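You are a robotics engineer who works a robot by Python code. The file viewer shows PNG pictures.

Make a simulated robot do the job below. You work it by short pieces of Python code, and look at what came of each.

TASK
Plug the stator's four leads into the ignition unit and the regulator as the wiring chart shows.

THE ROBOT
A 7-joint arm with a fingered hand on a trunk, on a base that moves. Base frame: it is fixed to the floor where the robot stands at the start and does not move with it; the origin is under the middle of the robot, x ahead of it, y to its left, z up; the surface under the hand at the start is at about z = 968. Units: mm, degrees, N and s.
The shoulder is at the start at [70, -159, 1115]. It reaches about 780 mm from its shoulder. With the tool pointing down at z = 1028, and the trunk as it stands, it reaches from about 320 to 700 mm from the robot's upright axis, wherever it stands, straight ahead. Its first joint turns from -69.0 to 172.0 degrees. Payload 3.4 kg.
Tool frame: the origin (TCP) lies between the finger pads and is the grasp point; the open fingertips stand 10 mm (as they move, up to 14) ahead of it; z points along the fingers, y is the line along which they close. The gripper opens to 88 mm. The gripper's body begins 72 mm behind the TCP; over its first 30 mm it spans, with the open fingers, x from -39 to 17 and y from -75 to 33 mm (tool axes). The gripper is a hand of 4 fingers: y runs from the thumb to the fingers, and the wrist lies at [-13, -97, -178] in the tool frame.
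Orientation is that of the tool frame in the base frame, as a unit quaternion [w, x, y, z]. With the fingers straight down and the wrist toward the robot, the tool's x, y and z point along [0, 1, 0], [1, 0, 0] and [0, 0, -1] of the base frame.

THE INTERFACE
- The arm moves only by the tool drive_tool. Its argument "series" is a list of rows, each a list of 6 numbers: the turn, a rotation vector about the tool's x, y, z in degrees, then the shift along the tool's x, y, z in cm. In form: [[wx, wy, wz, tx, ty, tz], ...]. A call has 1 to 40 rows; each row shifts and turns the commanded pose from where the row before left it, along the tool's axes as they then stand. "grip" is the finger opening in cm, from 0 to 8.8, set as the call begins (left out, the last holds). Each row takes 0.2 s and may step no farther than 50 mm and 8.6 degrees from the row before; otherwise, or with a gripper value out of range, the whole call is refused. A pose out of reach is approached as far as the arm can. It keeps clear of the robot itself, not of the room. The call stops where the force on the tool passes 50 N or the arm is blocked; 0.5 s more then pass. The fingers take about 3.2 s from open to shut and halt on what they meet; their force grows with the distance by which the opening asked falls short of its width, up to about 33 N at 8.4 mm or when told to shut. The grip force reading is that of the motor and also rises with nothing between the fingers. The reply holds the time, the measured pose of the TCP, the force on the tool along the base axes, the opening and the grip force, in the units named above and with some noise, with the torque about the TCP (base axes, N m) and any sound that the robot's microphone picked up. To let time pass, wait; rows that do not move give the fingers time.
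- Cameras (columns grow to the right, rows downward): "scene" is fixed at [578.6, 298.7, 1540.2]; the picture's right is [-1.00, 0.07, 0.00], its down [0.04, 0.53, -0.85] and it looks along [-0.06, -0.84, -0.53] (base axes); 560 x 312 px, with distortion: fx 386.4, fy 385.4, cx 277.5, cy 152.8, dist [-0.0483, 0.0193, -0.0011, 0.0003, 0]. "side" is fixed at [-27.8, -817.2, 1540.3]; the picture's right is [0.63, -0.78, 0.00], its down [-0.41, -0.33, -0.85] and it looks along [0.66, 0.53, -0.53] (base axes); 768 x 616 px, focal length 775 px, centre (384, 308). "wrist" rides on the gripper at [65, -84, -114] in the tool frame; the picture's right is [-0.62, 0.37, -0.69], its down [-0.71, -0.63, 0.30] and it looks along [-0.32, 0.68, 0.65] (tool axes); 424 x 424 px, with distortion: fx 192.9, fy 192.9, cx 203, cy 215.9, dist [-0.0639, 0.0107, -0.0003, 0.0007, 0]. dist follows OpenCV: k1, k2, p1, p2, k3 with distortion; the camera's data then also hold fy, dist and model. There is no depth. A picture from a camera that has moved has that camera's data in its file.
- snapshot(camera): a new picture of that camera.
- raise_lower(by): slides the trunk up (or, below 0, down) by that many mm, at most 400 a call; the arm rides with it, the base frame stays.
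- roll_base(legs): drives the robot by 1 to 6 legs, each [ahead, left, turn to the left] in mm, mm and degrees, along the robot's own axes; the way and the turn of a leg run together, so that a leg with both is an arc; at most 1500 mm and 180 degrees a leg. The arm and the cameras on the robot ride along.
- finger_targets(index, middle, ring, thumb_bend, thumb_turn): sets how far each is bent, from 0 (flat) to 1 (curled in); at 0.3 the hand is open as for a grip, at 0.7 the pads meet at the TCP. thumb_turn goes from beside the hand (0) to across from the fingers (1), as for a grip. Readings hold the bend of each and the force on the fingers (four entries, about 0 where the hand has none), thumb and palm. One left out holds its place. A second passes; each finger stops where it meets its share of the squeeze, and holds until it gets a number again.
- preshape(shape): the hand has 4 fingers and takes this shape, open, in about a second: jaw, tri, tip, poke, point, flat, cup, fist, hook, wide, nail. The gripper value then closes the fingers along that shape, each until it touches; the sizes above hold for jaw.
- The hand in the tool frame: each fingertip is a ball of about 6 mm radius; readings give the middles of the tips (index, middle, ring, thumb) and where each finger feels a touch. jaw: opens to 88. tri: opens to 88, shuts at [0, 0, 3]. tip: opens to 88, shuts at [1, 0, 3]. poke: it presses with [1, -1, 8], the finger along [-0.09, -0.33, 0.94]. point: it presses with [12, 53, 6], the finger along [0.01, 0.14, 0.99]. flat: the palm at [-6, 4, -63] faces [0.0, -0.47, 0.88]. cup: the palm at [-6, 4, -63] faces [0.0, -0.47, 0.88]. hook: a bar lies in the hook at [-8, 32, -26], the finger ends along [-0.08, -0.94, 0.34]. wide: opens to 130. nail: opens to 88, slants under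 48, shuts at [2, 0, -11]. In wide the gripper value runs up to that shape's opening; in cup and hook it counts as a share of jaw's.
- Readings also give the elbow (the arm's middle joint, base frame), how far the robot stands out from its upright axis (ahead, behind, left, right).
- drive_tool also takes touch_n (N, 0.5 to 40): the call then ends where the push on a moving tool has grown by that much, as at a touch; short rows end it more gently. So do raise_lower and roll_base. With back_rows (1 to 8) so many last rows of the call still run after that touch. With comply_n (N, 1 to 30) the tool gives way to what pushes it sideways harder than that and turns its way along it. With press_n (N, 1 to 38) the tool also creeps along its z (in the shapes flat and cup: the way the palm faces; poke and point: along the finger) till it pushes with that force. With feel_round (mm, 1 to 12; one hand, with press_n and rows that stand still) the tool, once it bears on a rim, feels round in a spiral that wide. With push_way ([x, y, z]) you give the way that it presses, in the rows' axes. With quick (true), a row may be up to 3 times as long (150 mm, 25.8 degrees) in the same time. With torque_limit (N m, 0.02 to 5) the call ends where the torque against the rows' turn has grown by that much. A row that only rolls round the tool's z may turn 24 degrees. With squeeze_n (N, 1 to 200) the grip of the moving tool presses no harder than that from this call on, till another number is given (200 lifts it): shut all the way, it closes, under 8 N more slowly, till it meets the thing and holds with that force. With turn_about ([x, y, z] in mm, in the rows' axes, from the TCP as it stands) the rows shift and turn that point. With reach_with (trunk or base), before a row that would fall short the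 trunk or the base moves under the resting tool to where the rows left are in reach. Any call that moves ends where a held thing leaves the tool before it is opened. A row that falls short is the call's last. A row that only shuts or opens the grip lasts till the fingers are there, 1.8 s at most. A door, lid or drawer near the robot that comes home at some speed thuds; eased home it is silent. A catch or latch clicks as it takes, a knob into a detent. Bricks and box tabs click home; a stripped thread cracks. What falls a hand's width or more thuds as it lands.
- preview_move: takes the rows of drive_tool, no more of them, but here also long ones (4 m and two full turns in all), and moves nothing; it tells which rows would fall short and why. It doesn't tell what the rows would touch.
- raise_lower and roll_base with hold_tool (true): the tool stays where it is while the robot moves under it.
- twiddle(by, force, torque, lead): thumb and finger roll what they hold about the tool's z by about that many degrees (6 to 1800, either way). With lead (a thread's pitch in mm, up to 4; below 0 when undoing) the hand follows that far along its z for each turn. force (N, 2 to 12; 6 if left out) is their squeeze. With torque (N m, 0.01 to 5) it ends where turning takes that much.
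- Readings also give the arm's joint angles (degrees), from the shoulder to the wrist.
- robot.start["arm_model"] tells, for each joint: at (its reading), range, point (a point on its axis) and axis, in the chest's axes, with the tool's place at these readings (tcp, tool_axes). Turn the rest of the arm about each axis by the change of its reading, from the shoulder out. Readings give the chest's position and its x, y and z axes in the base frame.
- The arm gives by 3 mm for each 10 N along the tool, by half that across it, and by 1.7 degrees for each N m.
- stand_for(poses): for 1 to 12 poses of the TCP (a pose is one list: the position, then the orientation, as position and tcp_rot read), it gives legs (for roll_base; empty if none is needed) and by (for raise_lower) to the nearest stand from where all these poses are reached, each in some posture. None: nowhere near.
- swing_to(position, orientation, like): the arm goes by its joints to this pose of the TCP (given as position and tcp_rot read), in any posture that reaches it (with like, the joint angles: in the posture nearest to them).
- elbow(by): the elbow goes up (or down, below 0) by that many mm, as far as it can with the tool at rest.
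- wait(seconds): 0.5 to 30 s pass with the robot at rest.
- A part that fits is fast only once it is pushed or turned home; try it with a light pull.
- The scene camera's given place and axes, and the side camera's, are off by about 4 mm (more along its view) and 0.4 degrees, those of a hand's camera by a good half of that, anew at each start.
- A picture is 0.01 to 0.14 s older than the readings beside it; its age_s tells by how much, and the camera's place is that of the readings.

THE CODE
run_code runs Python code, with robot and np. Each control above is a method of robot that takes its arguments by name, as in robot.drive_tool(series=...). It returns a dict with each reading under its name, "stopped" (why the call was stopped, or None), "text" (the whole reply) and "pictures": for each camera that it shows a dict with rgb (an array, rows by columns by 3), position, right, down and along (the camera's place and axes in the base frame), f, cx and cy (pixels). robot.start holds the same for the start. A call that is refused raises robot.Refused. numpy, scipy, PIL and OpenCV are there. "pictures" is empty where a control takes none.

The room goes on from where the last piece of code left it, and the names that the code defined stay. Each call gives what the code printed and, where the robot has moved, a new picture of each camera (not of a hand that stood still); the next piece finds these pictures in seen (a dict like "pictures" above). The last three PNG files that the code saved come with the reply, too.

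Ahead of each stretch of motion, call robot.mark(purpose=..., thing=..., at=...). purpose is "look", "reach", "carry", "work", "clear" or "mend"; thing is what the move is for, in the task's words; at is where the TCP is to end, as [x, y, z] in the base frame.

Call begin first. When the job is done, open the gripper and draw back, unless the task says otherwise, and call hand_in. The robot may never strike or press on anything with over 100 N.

Request:
begin()

```text
The code runs in /workdir/runs/start0.
time_s: 0.0
position: [336.9, -436.2, 1299.4]
tcp_rot: [0.001, 0.707, 0.707, 0.001]
force: [0.7, 0.4, -0.2]
torque: [0.01, 0.02, -0.03]
gripper_width: 87.8
finger_force: 0.0
shape: jaw
bend: [0.3, 0.3, 0.3, 0.3, 0.97]
finger forces: [0.1, 0.0, 0.1, 0.0, 0.1, 0.0]
fingertips: [[4.8, 49.6, 1.5], [-9.2, 50.3, 2.4], [-22.3, 49.9, 0.0], [-0.2, -49.8, 1.1]]
joint angles: [169.6, 0.6, -70.4, 73.4, 43.8, -87.1, -65.1]
elbow: [129.8, -188.7, 1390.2]
trunk travel left (down, up): [-737.0, 103.0]
robot x, y, heading: [-0.0, -2.8, -0.2]
stands out: [400.0, 225.0, 226.0, 495.0]
chest position: [-0.2, -0.7, 1114.7]
chest axes: [[1.0, 0.0, 0.0], [0.0, 1.0, 0.0014], [0.0, -0.0014, 1.0]]
at 0 s; pictures: scene, wrist, side
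```

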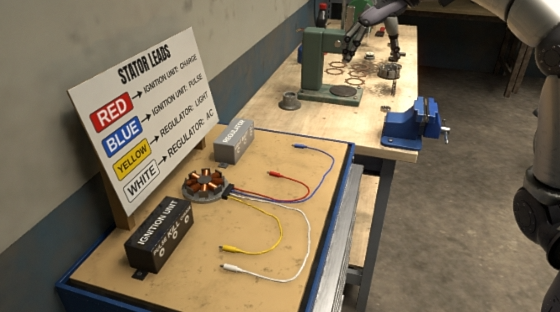

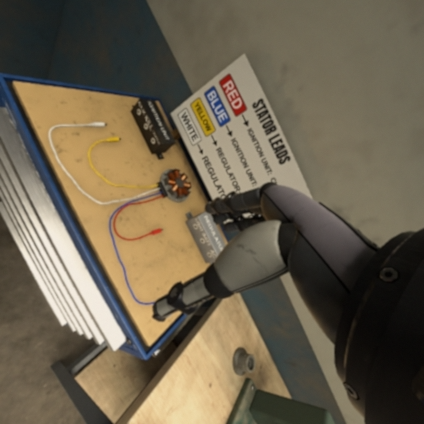

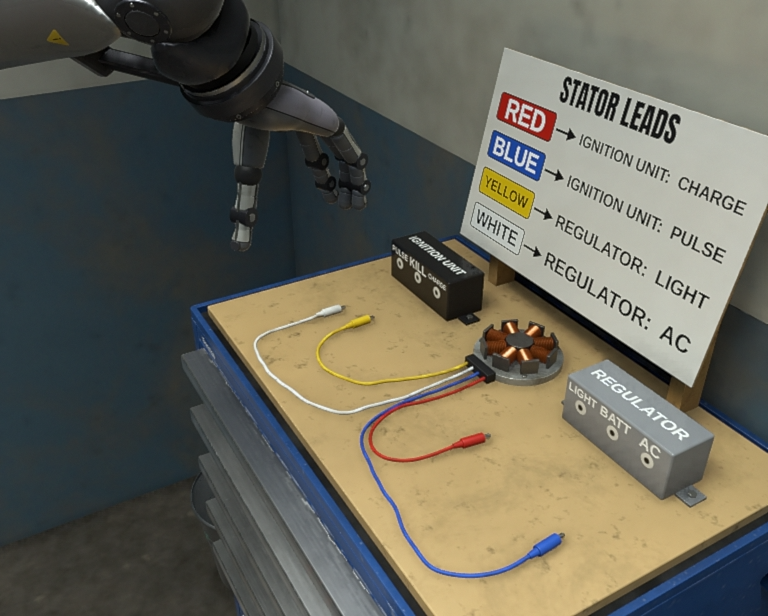

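```python
from PIL import Image
import cv2
print(robot.start.keys())
print(robot.start['arm_model'])
for k,p in robot.start['pictures'].items():
    print(k,{a:b for a,b in p.items() if a!='rgb'})
def crop(p,box,s,name):
    im=Image.fromarray(np.asarray(p['rgb']).astype(np.uint8)).crop(box)
    im=im.resize((im.width*s,im.height*s),Image.BICUBIC); im.save(name)
P=robot.start['pictures']
crop(P['side'],(230,200,500,440),5,'a.png')
crop(P['side'],(440,330,740,590),4,'b.png')
crop(P['scene'],(110,100,350,300),5,'c.png')
```

```text
dict_keys(['stopped', 'text', 'time_s', 'position', 'tcp_rot', 'force', 'torque', 'gripper_width', 'finger_force', 'shape', 'bend', 'finger forces', 'fingertips', 'joint angles', 'elbow', 'trunk travel left (down, up)', 'robot x, y, heading', 'stands out', 'chest position', 'chest axes', 'pictures', 'arm_model'])
{'at': [169.61, 0.57, -70.45, 73.41, 43.84, -87.14, -65.13], 'range': [[-66.0, 170.0], [-23.0, 147.0], [-147.0, 147.0], [2.0, 144.0], [-164.0, 164.0], [-115.0, 115.0], [-172.0, 172.0]], 'point': [[70.0, -90.6, 0.4], [70.0, -157.3, 0.5], [85.1, -158.0, 83.0], [129.8, -186.6, 273.7], [166.2, -263.8, 321.3], [238.9, -443.8, 364.1], [272.0, -443.9, 320.2]], 'axis': [[0.0, -1.0, 0.0014], [0.9836, -0.0002, -0.1803], [0.1803, -0.0086, 0.9836], [0.9275, 0.3345, -0.1671], [0.3654, -0.9056, 0.2154], [-0.7239, -0.4219, -0.5459], [0.6027, -0.0017, -0.798]], 'slides': [False, False, False, False, False, False, False], 'tcp': [335.9, -431.6, 186.4], 'tool_axes': [[-0.0002, 1.0, -0.0023], [1.0, 0.0002, 0.0011], [0.0011, -0.0023, -1.0]]}
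scene {'position': array([ 578.6,  298.7, 1540.2]), 'right': array([-0.9972,  0.0745,  0.    ]), 'down': array([ 0.0398,  0.5328, -0.8453]), 'along': array([-0.063 , -0.8429, -0.5343]), 'f': 386.4, 'cx': 277.5, 'cy': 152.8, 'fy': 385.4, 'dist': array([-0.0483,  0.0193, -0.0011,  0.0003,  0.    ]), 'model': 'radial', 'age_s': 0.041}
wrist {'position': array([ 251.4, -370.2, 1413.9]), 'right': array([ 0.3676, -0.6202,  0.6929]), 'down': array([-0.6295, -0.7144, -0.3054]), 'along': array([ 0.6844, -0.3239, -0.6532]), 'f': 192.9, 'cx': 203.0, 'cy': 215.9, 'fy': 192.9, 'dist': array([-0.0639,  0.0107, -0.0003,  0.0007,  0.    ]), 'model': 'radial', 'age_s': 0.047}
side {'position': array([ -27.8, -817.2, 1540.3]), 'right': array([ 0.6277, -0.7785,  0.    ]), 'down': array([-0.4105, -0.331 , -0.8496]), 'along': array([ 0.6614,  0.5333, -0.5274]), 'f': 775.3, 'cx': 384.0, 'cy': 308.0, 'age_s': 0.02}
at 0 s; pictures: a.png, b.png, c.png
```

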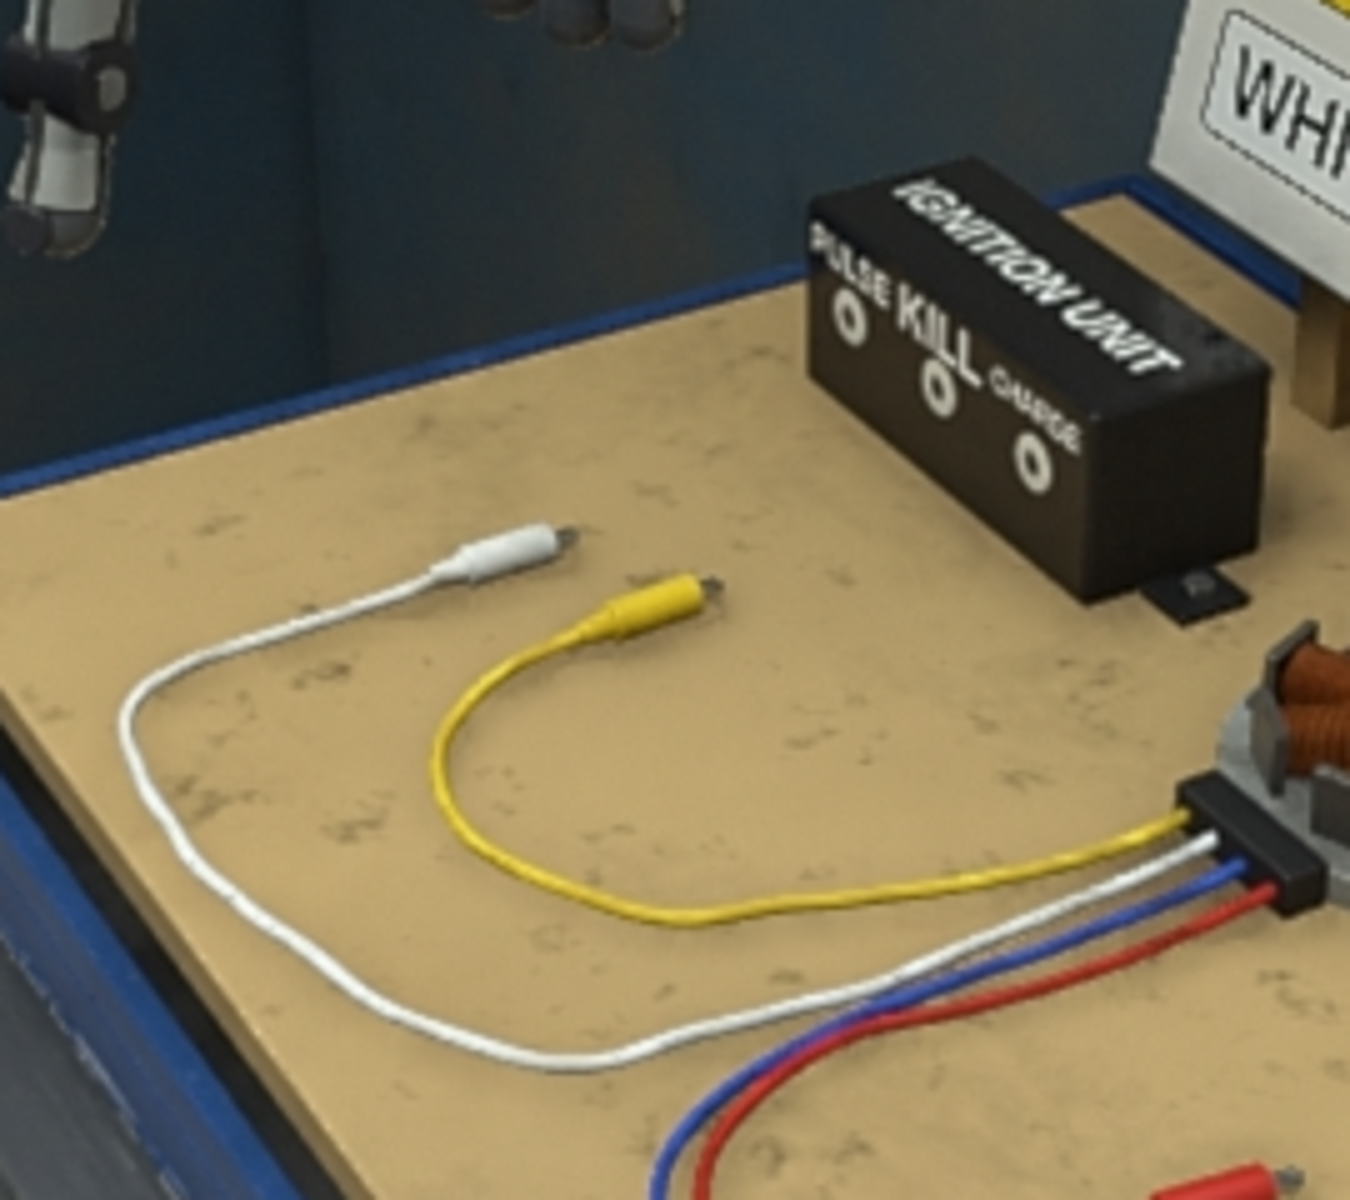

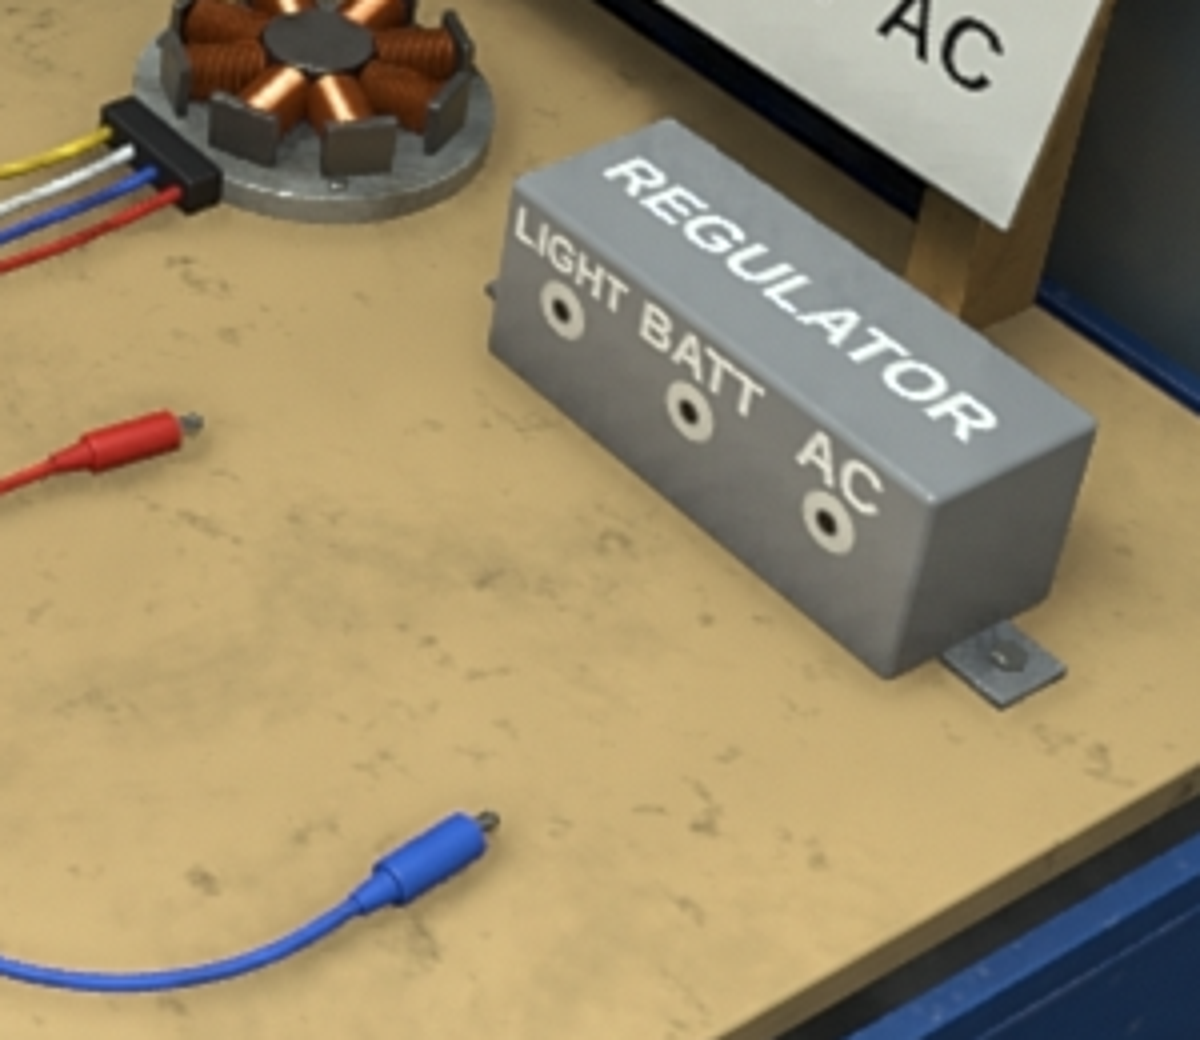

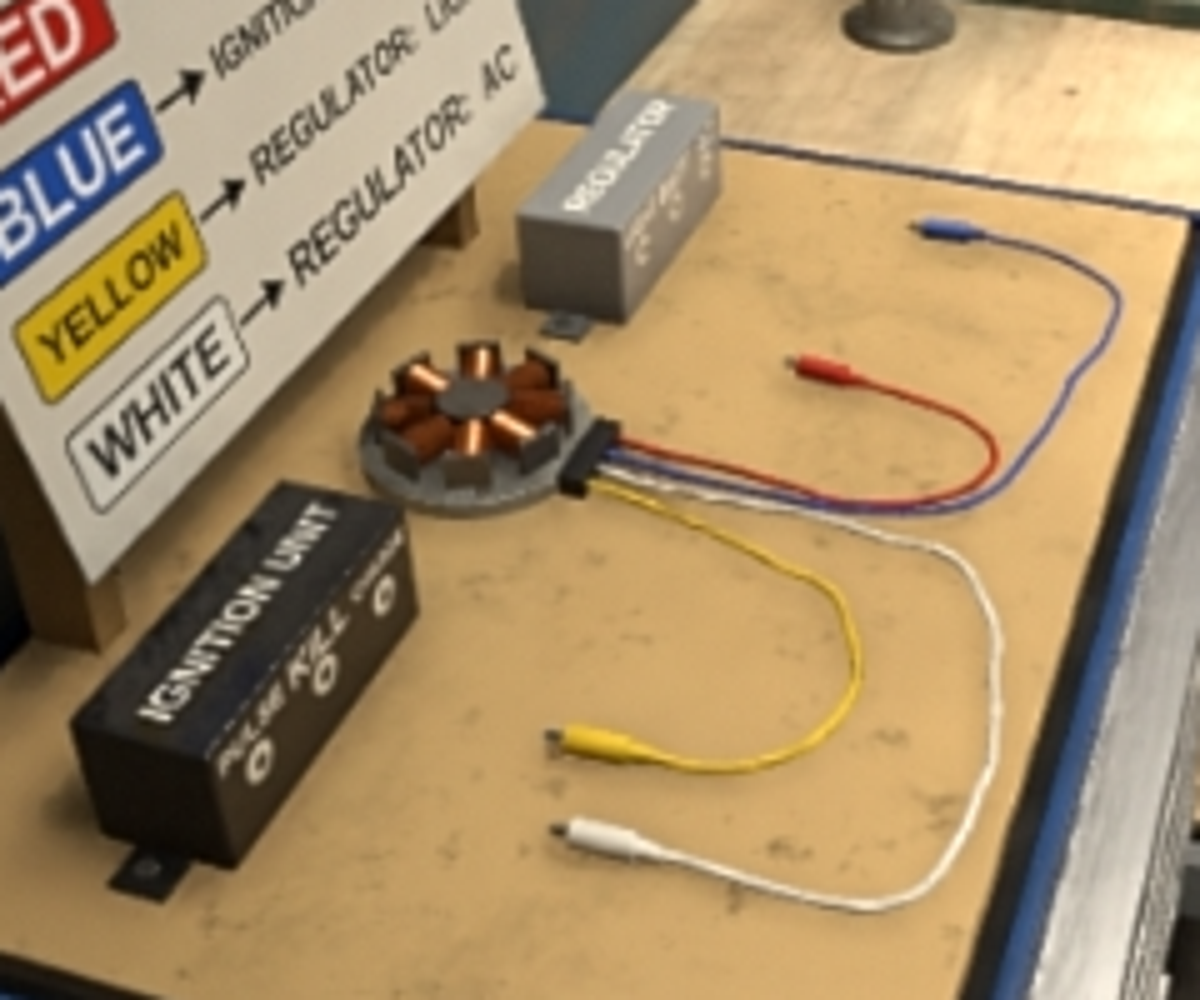

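```python
from scipy.spatial.transform import Rotation as Rot
from scipy.optimize import least_squares
np.set_printoptions(precision=2,suppress=True,linewidth=150)
def snap(cam,n=6):
    ps=[robot.snapshot(camera=cam)['pictures'][cam] for i in range(n)]
    p=dict(ps[-1]); p['rgb']=np.mean([np.asarray(q['rgb'],float) for q in ps],0)
    for k in ['position','right','down','along']:
        p[k]=np.mean([q[k] for q in ps],0)
    return p
def K(p): return np.array([[p['f'],0,p['cx']],[0,p.get('fy',p['f']),p['cy']],[0,0,1.]])
def Rc(p):
    M=np.array([p['right'],p['down'],p['along']]).T
    u,s,v=np.linalg.svd(M); return u@v
def ray(p,uv):
    x=cv2.undistortPoints(np.array([[uv]],float),K(p),np.array(p.get('dist',np.zeros(5)),float))[0,0]
    d=Rc(p)@np.array([x[0],x[1],1]); return np.array(p['position'],float),d/np.linalg.norm(d)
def proj(p,X):
    X=np.atleast_2d(np.array(X,float)); c=(X-p['position'])@Rc(p)
    return cv2.projectPoints(c,np.zeros(3),np.zeros(3),K(p),np.array(p.get('dist',np.zeros(5)),float))[0][:,0].squeeze()
def onz(p,uv,z):
    o,d=ray(p,uv); return o+d*(z-o[2])/d[2]
def tri(obs):
    A=np.zeros((3,3));b=np.zeros(3);rs=[ray(p,uv) for p,uv in obs]
    for o,d in rs:
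        M=np.eye(3)-np.outer(d,d);A+=M;b+=M@o
    X=np.linalg.solve(A,b)
    return X,[np.linalg.norm(np.cross(X-o,d)) for o,d in rs]
from PIL import ImageDraw
def zoom(p,c,h,s,marks=(),gain=1.0):
    x0,y0=int(round(c[0]-h)),int(round(c[1]-h))
    im=Image.fromarray(np.clip(np.asarray(p['rgb'],float)*gain,0,255).astype(np.uint8)).crop((x0,y0,x0+2*h,y0+2*h)).resize((2*h*s,2*h*s),Image.BICUBIC)
    d=ImageDraw.Draw(im); st=5 if s>=10 else (10 if s>=4 else 20)
    for x in range(x0,x0+2*h):
        if x%st==0:
            X=(x-x0+.5)*s; d.line([X,0,X,7],fill=(0,255,255)); d.text((X-8,8),str(x),fill=(0,255,255))
    for y in range(y0,y0+2*h):
        if y%st==0:
            Y=(y-y0+.5)*s; d.line([0,Y,7,Y],fill=(0,255,255)); d.text((9,Y-5),str(y),fill=(0,255,255))
    for m in marks:
        X=(m[0]-x0+.5)*s;Y=(m[1]-y0+.5)*s
        d.line([X-4,Y,X+4,Y],fill=(0,255,0));d.line([X,Y-4,X,Y+4],fill=(0,255,0))
    return im
def sheet(ims,name,cols=3):
    w=max(i.width for i in ims);h=max(i.height for i in ims);rows=(len(ims)+cols-1)//cols
    S=Image.new('RGB',(w*cols,h*rows))
    for k,i in enumerate(ims): S.paste(i,((k%cols)*w,(k//cols)*h))
    S.save(name)
S0={c:snap(c,8) for c in ['scene','side','wrist']}
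sheet([zoom(S0['side'],c,20,12) for c in [(332,311),(361,321),(473,440),(547,545)]],'a.png',2)
sheet([zoom(S0['scene'],c,20,12) for c in [(230,267),(229,248),(274,174),(299,146)]],'b.png',2)
zoom(S0['wrist'],(150,190),110,5).save('c.png')
```

```text
at 0 s; pictures: a.png, b.png, c.png
```

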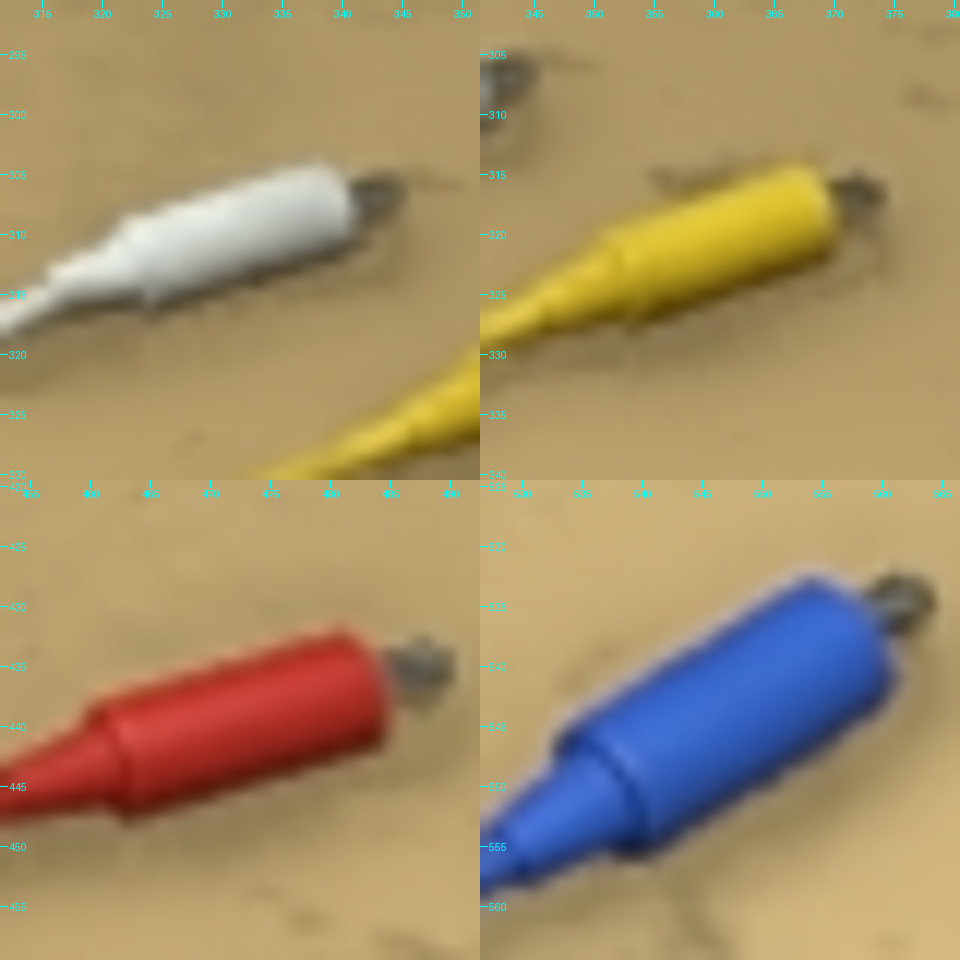

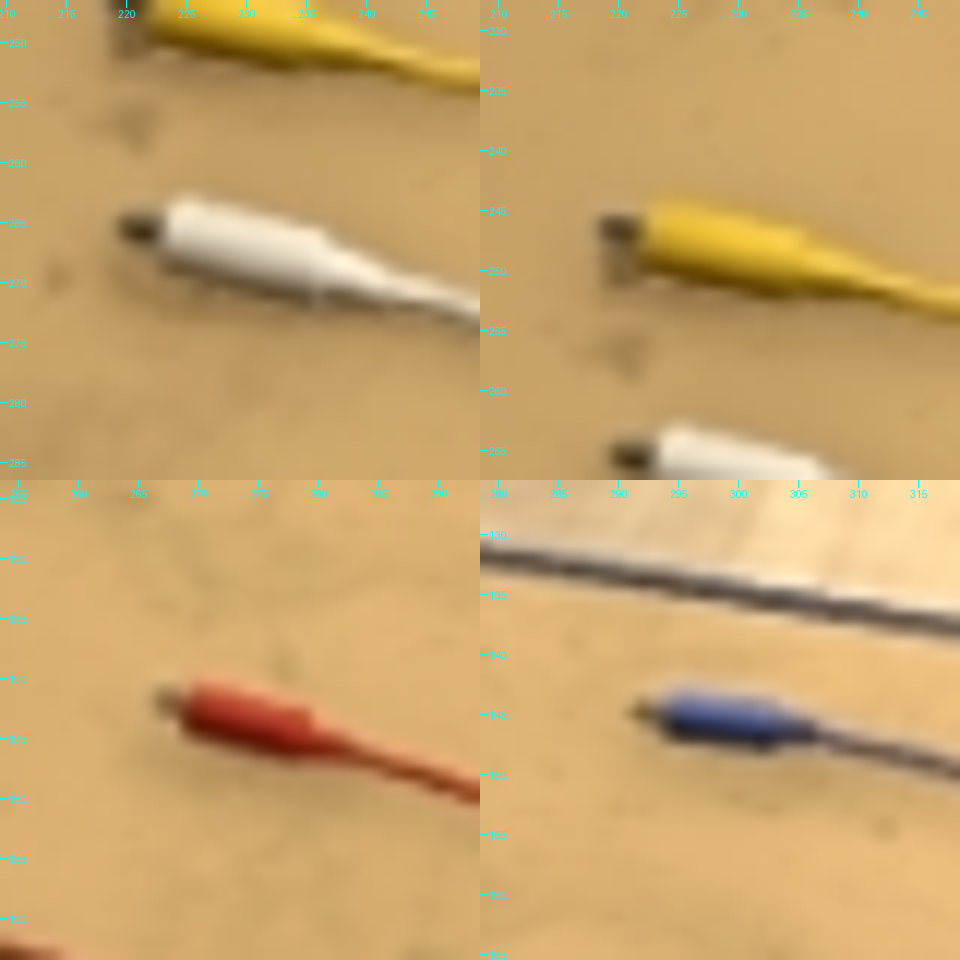

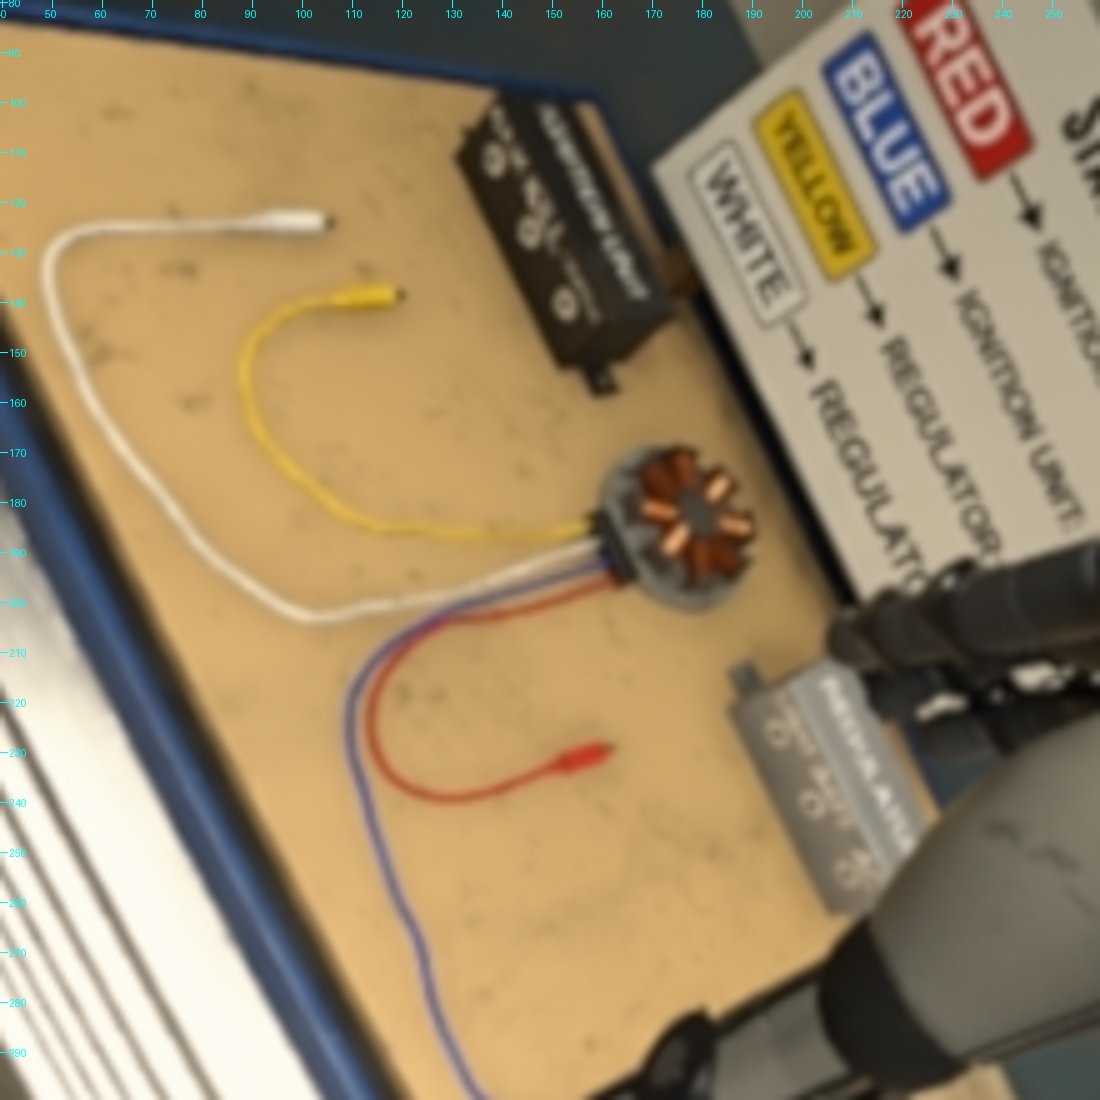

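```python
sheet([zoom(S0['side'],(436,279),50,9),zoom(S0['scene'],(158,238),50,9,gain=1.4)],'a.png',2)
sheet([zoom(S0['side'],(636,430),80,6),zoom(S0['scene'],(234,143),30,16)],'b.png',2)
sheet([zoom(S0['wrist'],(152,128),35,10,gain=1.4),zoom(S0['wrist'],(205,238),35,10)],'c.png',2)
```

```text
at 0 s; pictures: a.png, b.png, c.png
```

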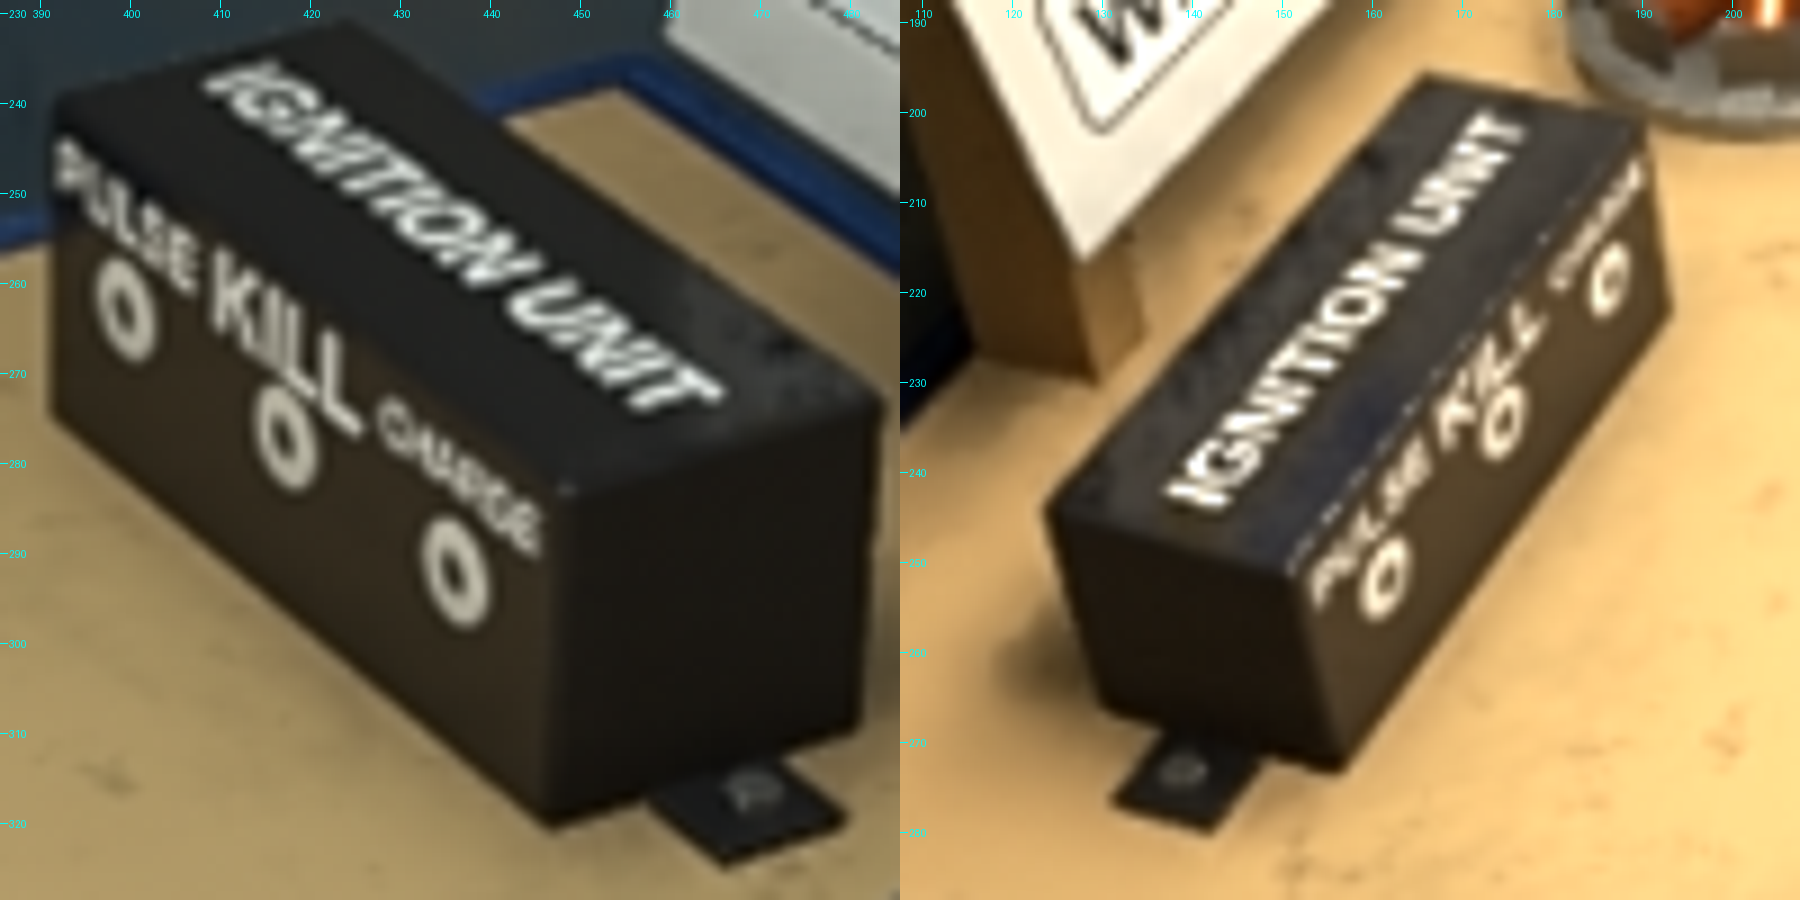

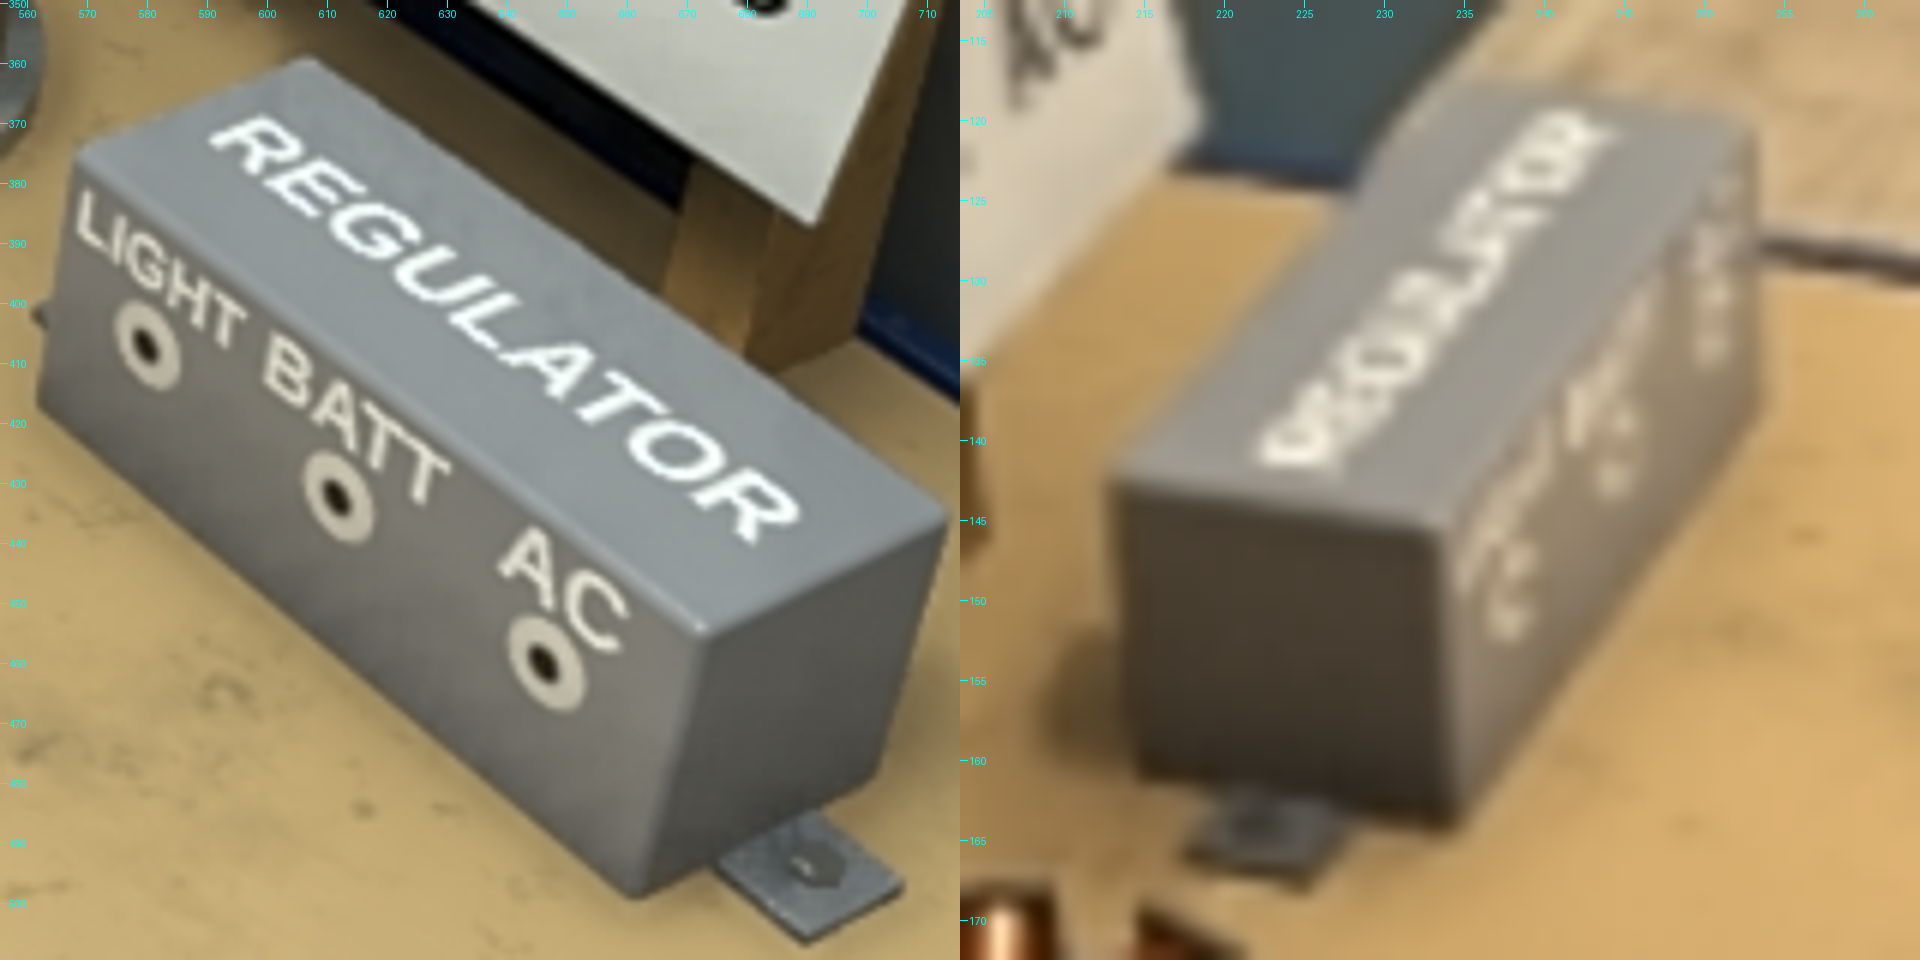

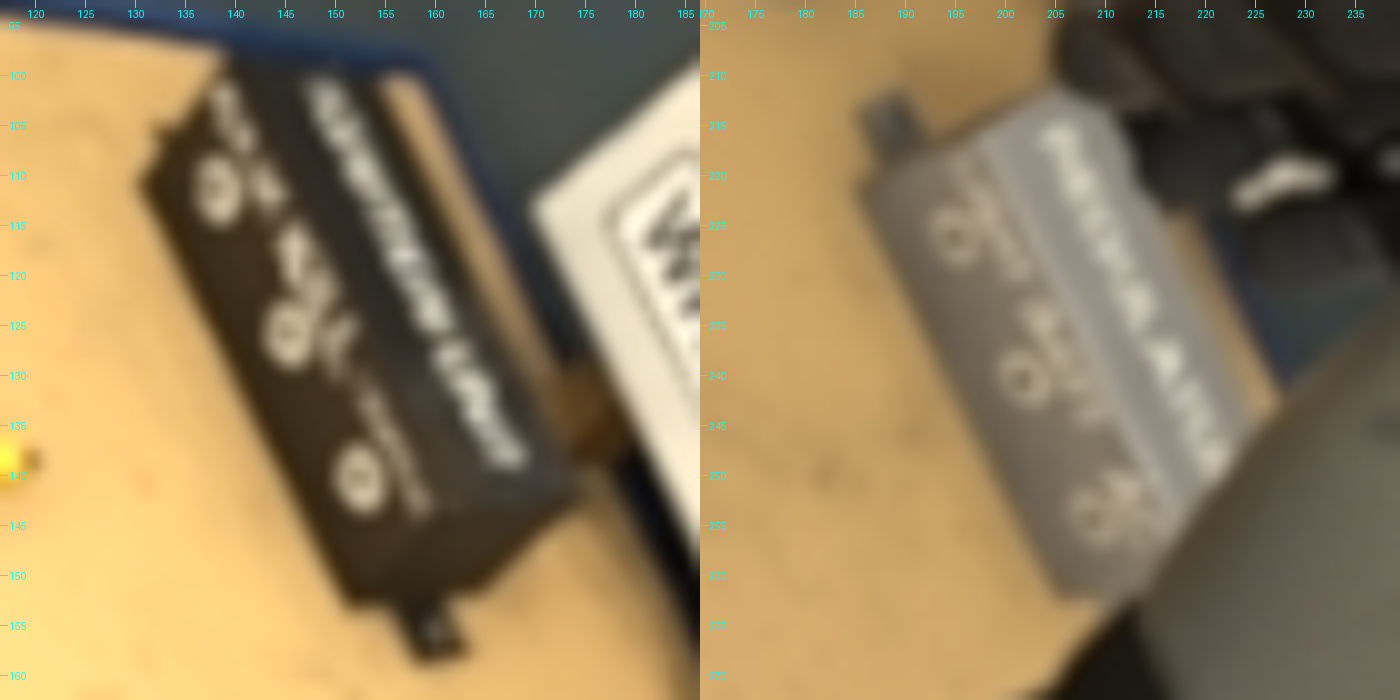

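```python
OBS={
'PULSE':dict(side=(399.6,262.7),scene=(161.4,251.7),wrist=(138.2,111.6)),
'KILL':dict(side=(417.3,277.1),scene=(174.4,234.5),wrist=(145.4,125.9)),
'CHARGE':dict(side=(436.2,291.9),scene=(186.3,218.5),wrist=(152.5,140.4)),
'LIGHT':dict(side=(580.0,407.0),scene=(238.0,149.4),wrist=(195,226.1)),
'BATT':dict(side=(611.8,432.2),scene=(244.6,140.8),wrist=(201.8,240.3)),
'AC':dict(side=(646.3,460.0),scene=(250.7,132.6),wrist=(208.9,254.2)),
'i_fbl':dict(side=(390.7,274.6),scene=(156.5,273.6),wrist=(130.1,110.8)),
'i_fbr':dict(side=(446.8,321.1),scene=(193.6,222.5),wrist=(151,153.4)),
'i_ftr':dict(side=(448.5,282.8),scene=(190.3,200.8)),
'i_btr':dict(side=(483.9,273.2),scene=(165.7,195.4)),
'r_fbl':dict(side=(561.5,417),scene=(234.8,164.7),wrist=(185,221.5)),
'r_fbr':dict(side=(661.3,499.8),scene=(254,138.1),wrist=(205.5,262.5)),
'r_ftr':dict(side=(672.7,455.2),scene=(253.2,120)),
'r_ftl':dict(side=(568.2,375.3),scene=(233.8,145.4)),
'r_btl':dict(side=(606.3,358.7),scene=(212.7,142.2)),
'w_tip':dict(side=(345,306.5),scene=(219.4,265.2),wrist=(106.3,123.8)),
'y_tip':dict(side=(374.2,316.2),scene=(218.4,246.3),wrist=(120.4,138.4)),
'r_tip':dict(side=(490.3,434.8),scene=(266.3,171.7),wrist=(162,229)),
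'b_tip':dict(side=(564.2,533.6),scene=(291,144.6)),
'w_c':dict(side=(331.7,310.2),scene=(229.7,267.4)),
'y_c':dict(side=(360.7,320.8),scene=(228.7,248.2)),
'r_c':dict(side=(472.3,440.0),scene=(274,173.7)),
'b_c':dict(side=(547,544.4),scene=(298.4,145.6)),
}
for k,o in OBS.items():
    X,e=tri([(S0[c],uv) for c,uv in o.items()]); print(k,X,np.round(e,1))
def adj(p,d):
    q=dict(p);R=Rot.from_rotvec(np.radians(d[3:6])).as_matrix()@Rc(p)
    q['position']=np.array(p['position'])+d[:3];q['right'],q['down'],q['along']=R.T;return q
cams=['side','scene','wrist'];names=list(OBS)
X0=np.array([tri([(S0[c],uv) for c,uv in OBS[k].items()])[0] for k in names])
def res(v):
    C={c:adj(S0[c],v[6*i:6*i+6]) for i,c in enumerate(cams)};X=v[18:].reshape(-1,3);r=[]
    for k,x in zip(names,X):
        for c,uv in OBS[k].items(): r+=list((proj(C[c],x)-uv)/(0.25 if k.isupper() else 0.5))
        if k[2:4]=='fb': r.append((x[2]-968)/1.5)
    for i,c in enumerate(cams):
        f=0.6 if c=='wrist' else 1
        r+=list(v[6*i:6*i+3]/(3*f))+list(v[6*i+3:6*i+6]/(0.3*f))
    return np.array(r)
sol=least_squares(res,np.r_[np.zeros(18),X0.ravel()])
print(sol.cost,sol.x[:18].reshape(3,6))
W=dict(zip(names,sol.x[18:].reshape(-1,3)))
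for k in W: print(k,W[k])
DC={c:sol.x[6*i:6*i+6] for i,c in enumerate(cams)}
```

```text
PULSE [ 755.04 -213.57 1008.52] [4.1 1.2 4.2]
KILL [ 738.19 -258.11 1007.96] [4.1 1.2 4.5]
CHARGE [ 720.8  -302.89 1008.07] [3.8 1.3 4.2]
LIGHT [ 619.49 -567.73 1006.09] [2.2 1.7 3.2]
BATT [ 602.24 -612.45 1005.44] [1.9 1.8 2.8]
AC [ 584.99 -657.39 1005.33] [1.7 1.9 2.8]
i_fbl [ 765.09 -189.91  976.93] [4.7 1.2 4.9]
i_fbr [ 713.2  -326.84  974.98] [4.3 1.9 5.1]
i_ftr [ 711.46 -330.1  1032.49] [0.4 0.4]
i_btr [ 764.78 -351.45 1031.87] [1.2 1.2]
r_fbl [ 629.54 -544.69  973.93] [2.5 1.9 3.7]
r_fbr [ 577.   -681.85  972.89] [2.3 2.7 3.9]
r_ftr [ 574.88 -683.82 1031.87] [0.4 0.4]
r_ftl [ 626.99 -546.94 1031.99] [0.3 0.3]
r_btl [ 681.45 -565.94 1032.52] [0.2 0.2]
w_tip [ 650.77 -199.4   980.03] [5.1 1.5 5.4]
y_tip [ 655.13 -248.04  980.03] [4.  1.4 4.4]
r_tip [ 548.58 -500.06  977.37] [2.2 1.7 2.9]
b_tip [ 471.43 -630.9   977.16] [0.7 0.7]
w_c [ 629.96 -195.77  977.47] [1. 1.]
y_c [ 633.53 -244.49  977.85] [0.6 0.6]
r_c [ 528.16 -491.82  977.08] [0.2 0.2]
b_c [ 450.87 -624.5   976.51] [0.3 0.3]
14.179389034168436 [[-1.81 -1.66 -0.34  0.27  0.12 -0.15]
 [ 0.86  5.65 -0.47  0.03  0.09  0.16]
 [ 0.34 -1.44 -4.   -0.16  0.3  -0.06]]
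PULSE [ 757.6  -213.18 1002.65]
KILL [ 740.42 -258.04 1002.06]
CHARGE [ 722.83 -303.11 1002.41]
LIGHT [ 620.29 -568.85 1001.13]
BATT [ 603.14 -613.77 1000.8 ]
AC [ 585.64 -658.79 1000.6 ]
i_fbl [ 767.71 -189.2   970.03]
i_fbr [ 715.08 -327.39  968.7 ]
i_ftr [ 714.56 -327.81 1029.08]
i_btr [ 768.09 -349.27 1027.91]
r_fbl [ 630.28 -545.49  968.49]
r_fbr [ 577.45 -683.7   967.77]
r_ftr [ 577.2  -683.84 1027.36]
r_ftl [ 629.72 -546.08 1028.03]
r_btl [ 684.54 -565.31 1028.24]
w_tip [ 651.94 -199.1   974.19]
y_tip [ 656.45 -247.89  974.6 ]
r_tip [ 548.93 -500.8   973.12]
b_tip [ 472.96 -630.2   973.04]
w_c [ 632.14 -192.16  974.66]
y_c [ 635.84 -241.25  974.82]
r_c [ 529.75 -490.03  973.19]
b_c [ 452.01 -623.59  972.32]
at 0 s; pictures: none, as the robot has not moved
```

```python
def res(v):
    C={c:adj(S0[c],v[6*i:6*i+6]) for i,c in enumerate(cams)};X=v[18:].reshape(-1,3);r=[]
    D=dict(zip(names,X))
    for k,x in zip(names,X):
        for c,uv in OBS[k].items(): r+=list((proj(C[c],x)-uv)/(0.25 if k.isupper() else 0.5))
        if k[2:4]=='fb': r.append((x[2]-968)/1.5)
    zs=np.array([D[k][2] for k in names if k.isupper()]); r+=list((zs-zs.mean())/0.2)
    zs=np.array([D[k][2] for k in names if k.endswith('_c')]); r+=list((zs-zs.mean())/0.3)
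    for i,c in enumerate(cams):
        f=0.6 if c=='wrist' else 1
        r+=list(v[6*i:6*i+3]/(3*f))+list(v[6*i+3:6*i+6]/(0.3*f))
    return np.array(r)
sol=least_squares(res,sol.x)
print(sol.cost,sol.x[:18].reshape(3,6))
W=dict(zip(names,sol.x[18:].reshape(-1,3)))
DC={c:sol.x[6*i:6*i+6] for i,c in enumerate(cams)}
C0={c:adj(S0[c],DC[c]) for c in cams}
L=W['PULSE']-W['AC'];L[2]=0;L/=np.linalg.norm(L);N=np.array([L[1],-L[0],0]);U=np.array([0,0,1.])
B=np.array([N,L,U]).T
print(N,np.degrees(np.arctan2(N[1],N[0])))
for k in W: print(k,W[k],W[k]@B)
def topview(p,z=972,n0=440,n1=940,l0=-560,l1=240,s=1.6):
    ls=np.arange(l1,l0,-1/s);ns=np.arange(n1,n0,-1/s)
    LL,NN=np.meshgrid(ls,ns);X=np.stack([NN,LL,np.full_like(NN,z)],-1).reshape(-1,3)@B.T
    c=(X-p['position'])@Rc(p);x=c[:,0]/c[:,2];y=c[:,1]/c[:,2];k1,k2,p1,p2,k3=p.get('dist',np.zeros(5));r2=x*x+y*y;g=1+k1*r2+k2*r2*r2
    u=(x*g+2*p1*x*y+p2*(r2+2*x*x))*p['f']+p['cx'];v=(y*g+p1*(r2+2*y*y)+2*p2*x*y)*p.get('fy',p['f'])+p['cy']
    u[c[:,2]<=0]=-10
    im=cv2.remap(np.asarray(p['rgb'],np.float32),u.reshape(LL.shape).astype(np.float32),v.reshape(LL.shape).astype(np.float32),cv2.INTER_CUBIC)
    im=Image.fromarray(np.clip(im,0,255).astype(np.uint8));d=ImageDraw.Draw(im)
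    st=50 if s<4 else 10
    for l in range(int(np.ceil(l0/st))*st,int(l1),st): d.line([(l1-l)*s,0,(l1-l)*s,8],fill='cyan');d.text(((l1-l)*s-8,9),str(l),fill='cyan')
    for n in range(int(np.ceil(n0/st))*st,int(n1),st): d.line([0,(n1-n)*s,8,(n1-n)*s],fill='cyan');d.text((10,(n1-n)*s-5),str(n),fill='cyan')
    return im
topview(C0['side']).save('a.png')
zoom(S0['side'],(280,140),120,4,gain=1.8).save('b.png')
zoom(S0['wrist'],(250,250),110,4,gain=1.8).save('c.png')
for nm,a,b in [('chart bl',(460,233),(128,217)),('chart br',(691,387),(219,120)),('chart tl',(506,47),(68,89))]:
    X,e=tri([(C0['side'],a),(C0['scene'],b)]);print(nm,X@B,e)
```

```text
16.109530534204072 [[-1.39 -0.86 -0.28  0.13  0.12 -0.14]
 [ 1.32  6.44 -0.88 -0.07  0.21  0.13]
 [ 0.03 -2.01 -4.01 -0.26  0.34 -0.05]]
[ 0.93 -0.36  0.  ] -21.187254958996355
PULSE [ 757.1  -214.31 1001.69] [ 783.38   73.8  1001.69]
KILL [ 739.69 -259.23 1001.6 ] [ 783.38   25.63 1001.6 ]
CHARGE [ 722.25 -304.24 1001.71] [ 783.39  -22.64 1001.71]
LIGHT [ 619.32 -569.82 1001.66] [ 783.4  -307.47 1001.66]
BATT [ 602.03 -614.7  1001.63] [ 783.5  -355.56 1001.63]
AC [ 584.48 -659.64 1001.63] [ 783.38 -403.81 1001.63]
i_fbl [ 767.08 -190.4   969.3 ] [784.04  99.71 969.3 ]
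i_fbr [ 714.29 -328.63  968.41] [784.78 -48.26 968.41]
i_ftr [ 713.84 -328.91 1028.67] [ 784.47  -48.69 1028.67]
i_btr [ 767.4  -350.29 1027.51] [ 842.13  -49.26 1027.51]
r_fbl [ 629.4  -546.54  968.86] [ 784.38 -282.12  968.86]
r_fbr [ 576.63 -684.52  968.51] [ 785.05 -429.84  968.51]
r_ftr [ 576.14 -684.56 1028.31] [ 784.61 -430.06 1028.31]
r_ftl [ 628.76 -547.03 1028.46] [ 783.96 -282.81 1028.46]
r_btl [ 683.59 -566.17 1028.63] [ 842.01 -280.83 1028.63]
w_tip [ 651.28 -200.41  973.44] [679.69  48.52 973.44]
y_tip [ 655.75 -249.19  974.02] [701.49   4.65 974.02]
r_tip [ 547.99 -502.01  973.6 ] [ 692.39 -270.02  973.6 ]
b_tip [ 471.94 -631.25  974.16] [ 668.18 -418.01  974.16]
w_c [ 631.47 -193.52  973.89] [658.72  47.78 973.89]
y_c [ 635.24 -242.54  973.94] [679.96   3.44 973.94]
r_c [ 528.68 -491.36  973.87] [ 670.53 -267.07  973.87]
b_c [ 450.73 -624.78  973.86] [ 646.07 -419.64  973.86]
chart bl [ 867.29   44.97 1040.81] [np.float64(0.2112971849201924), np.float64(0.21129718492035293)]
chart br [ 866.35 -376.39 1042.54] [np.float64(0.1339581018778157), np.float64(0.13395810187799048)]
chart tl [ 922.75   41.86 1296.66] [np.float64(0.22499126968184813), np.float64(0.224991269681766)]
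at 0 s; pictures: a.png, b.png, c.png
```

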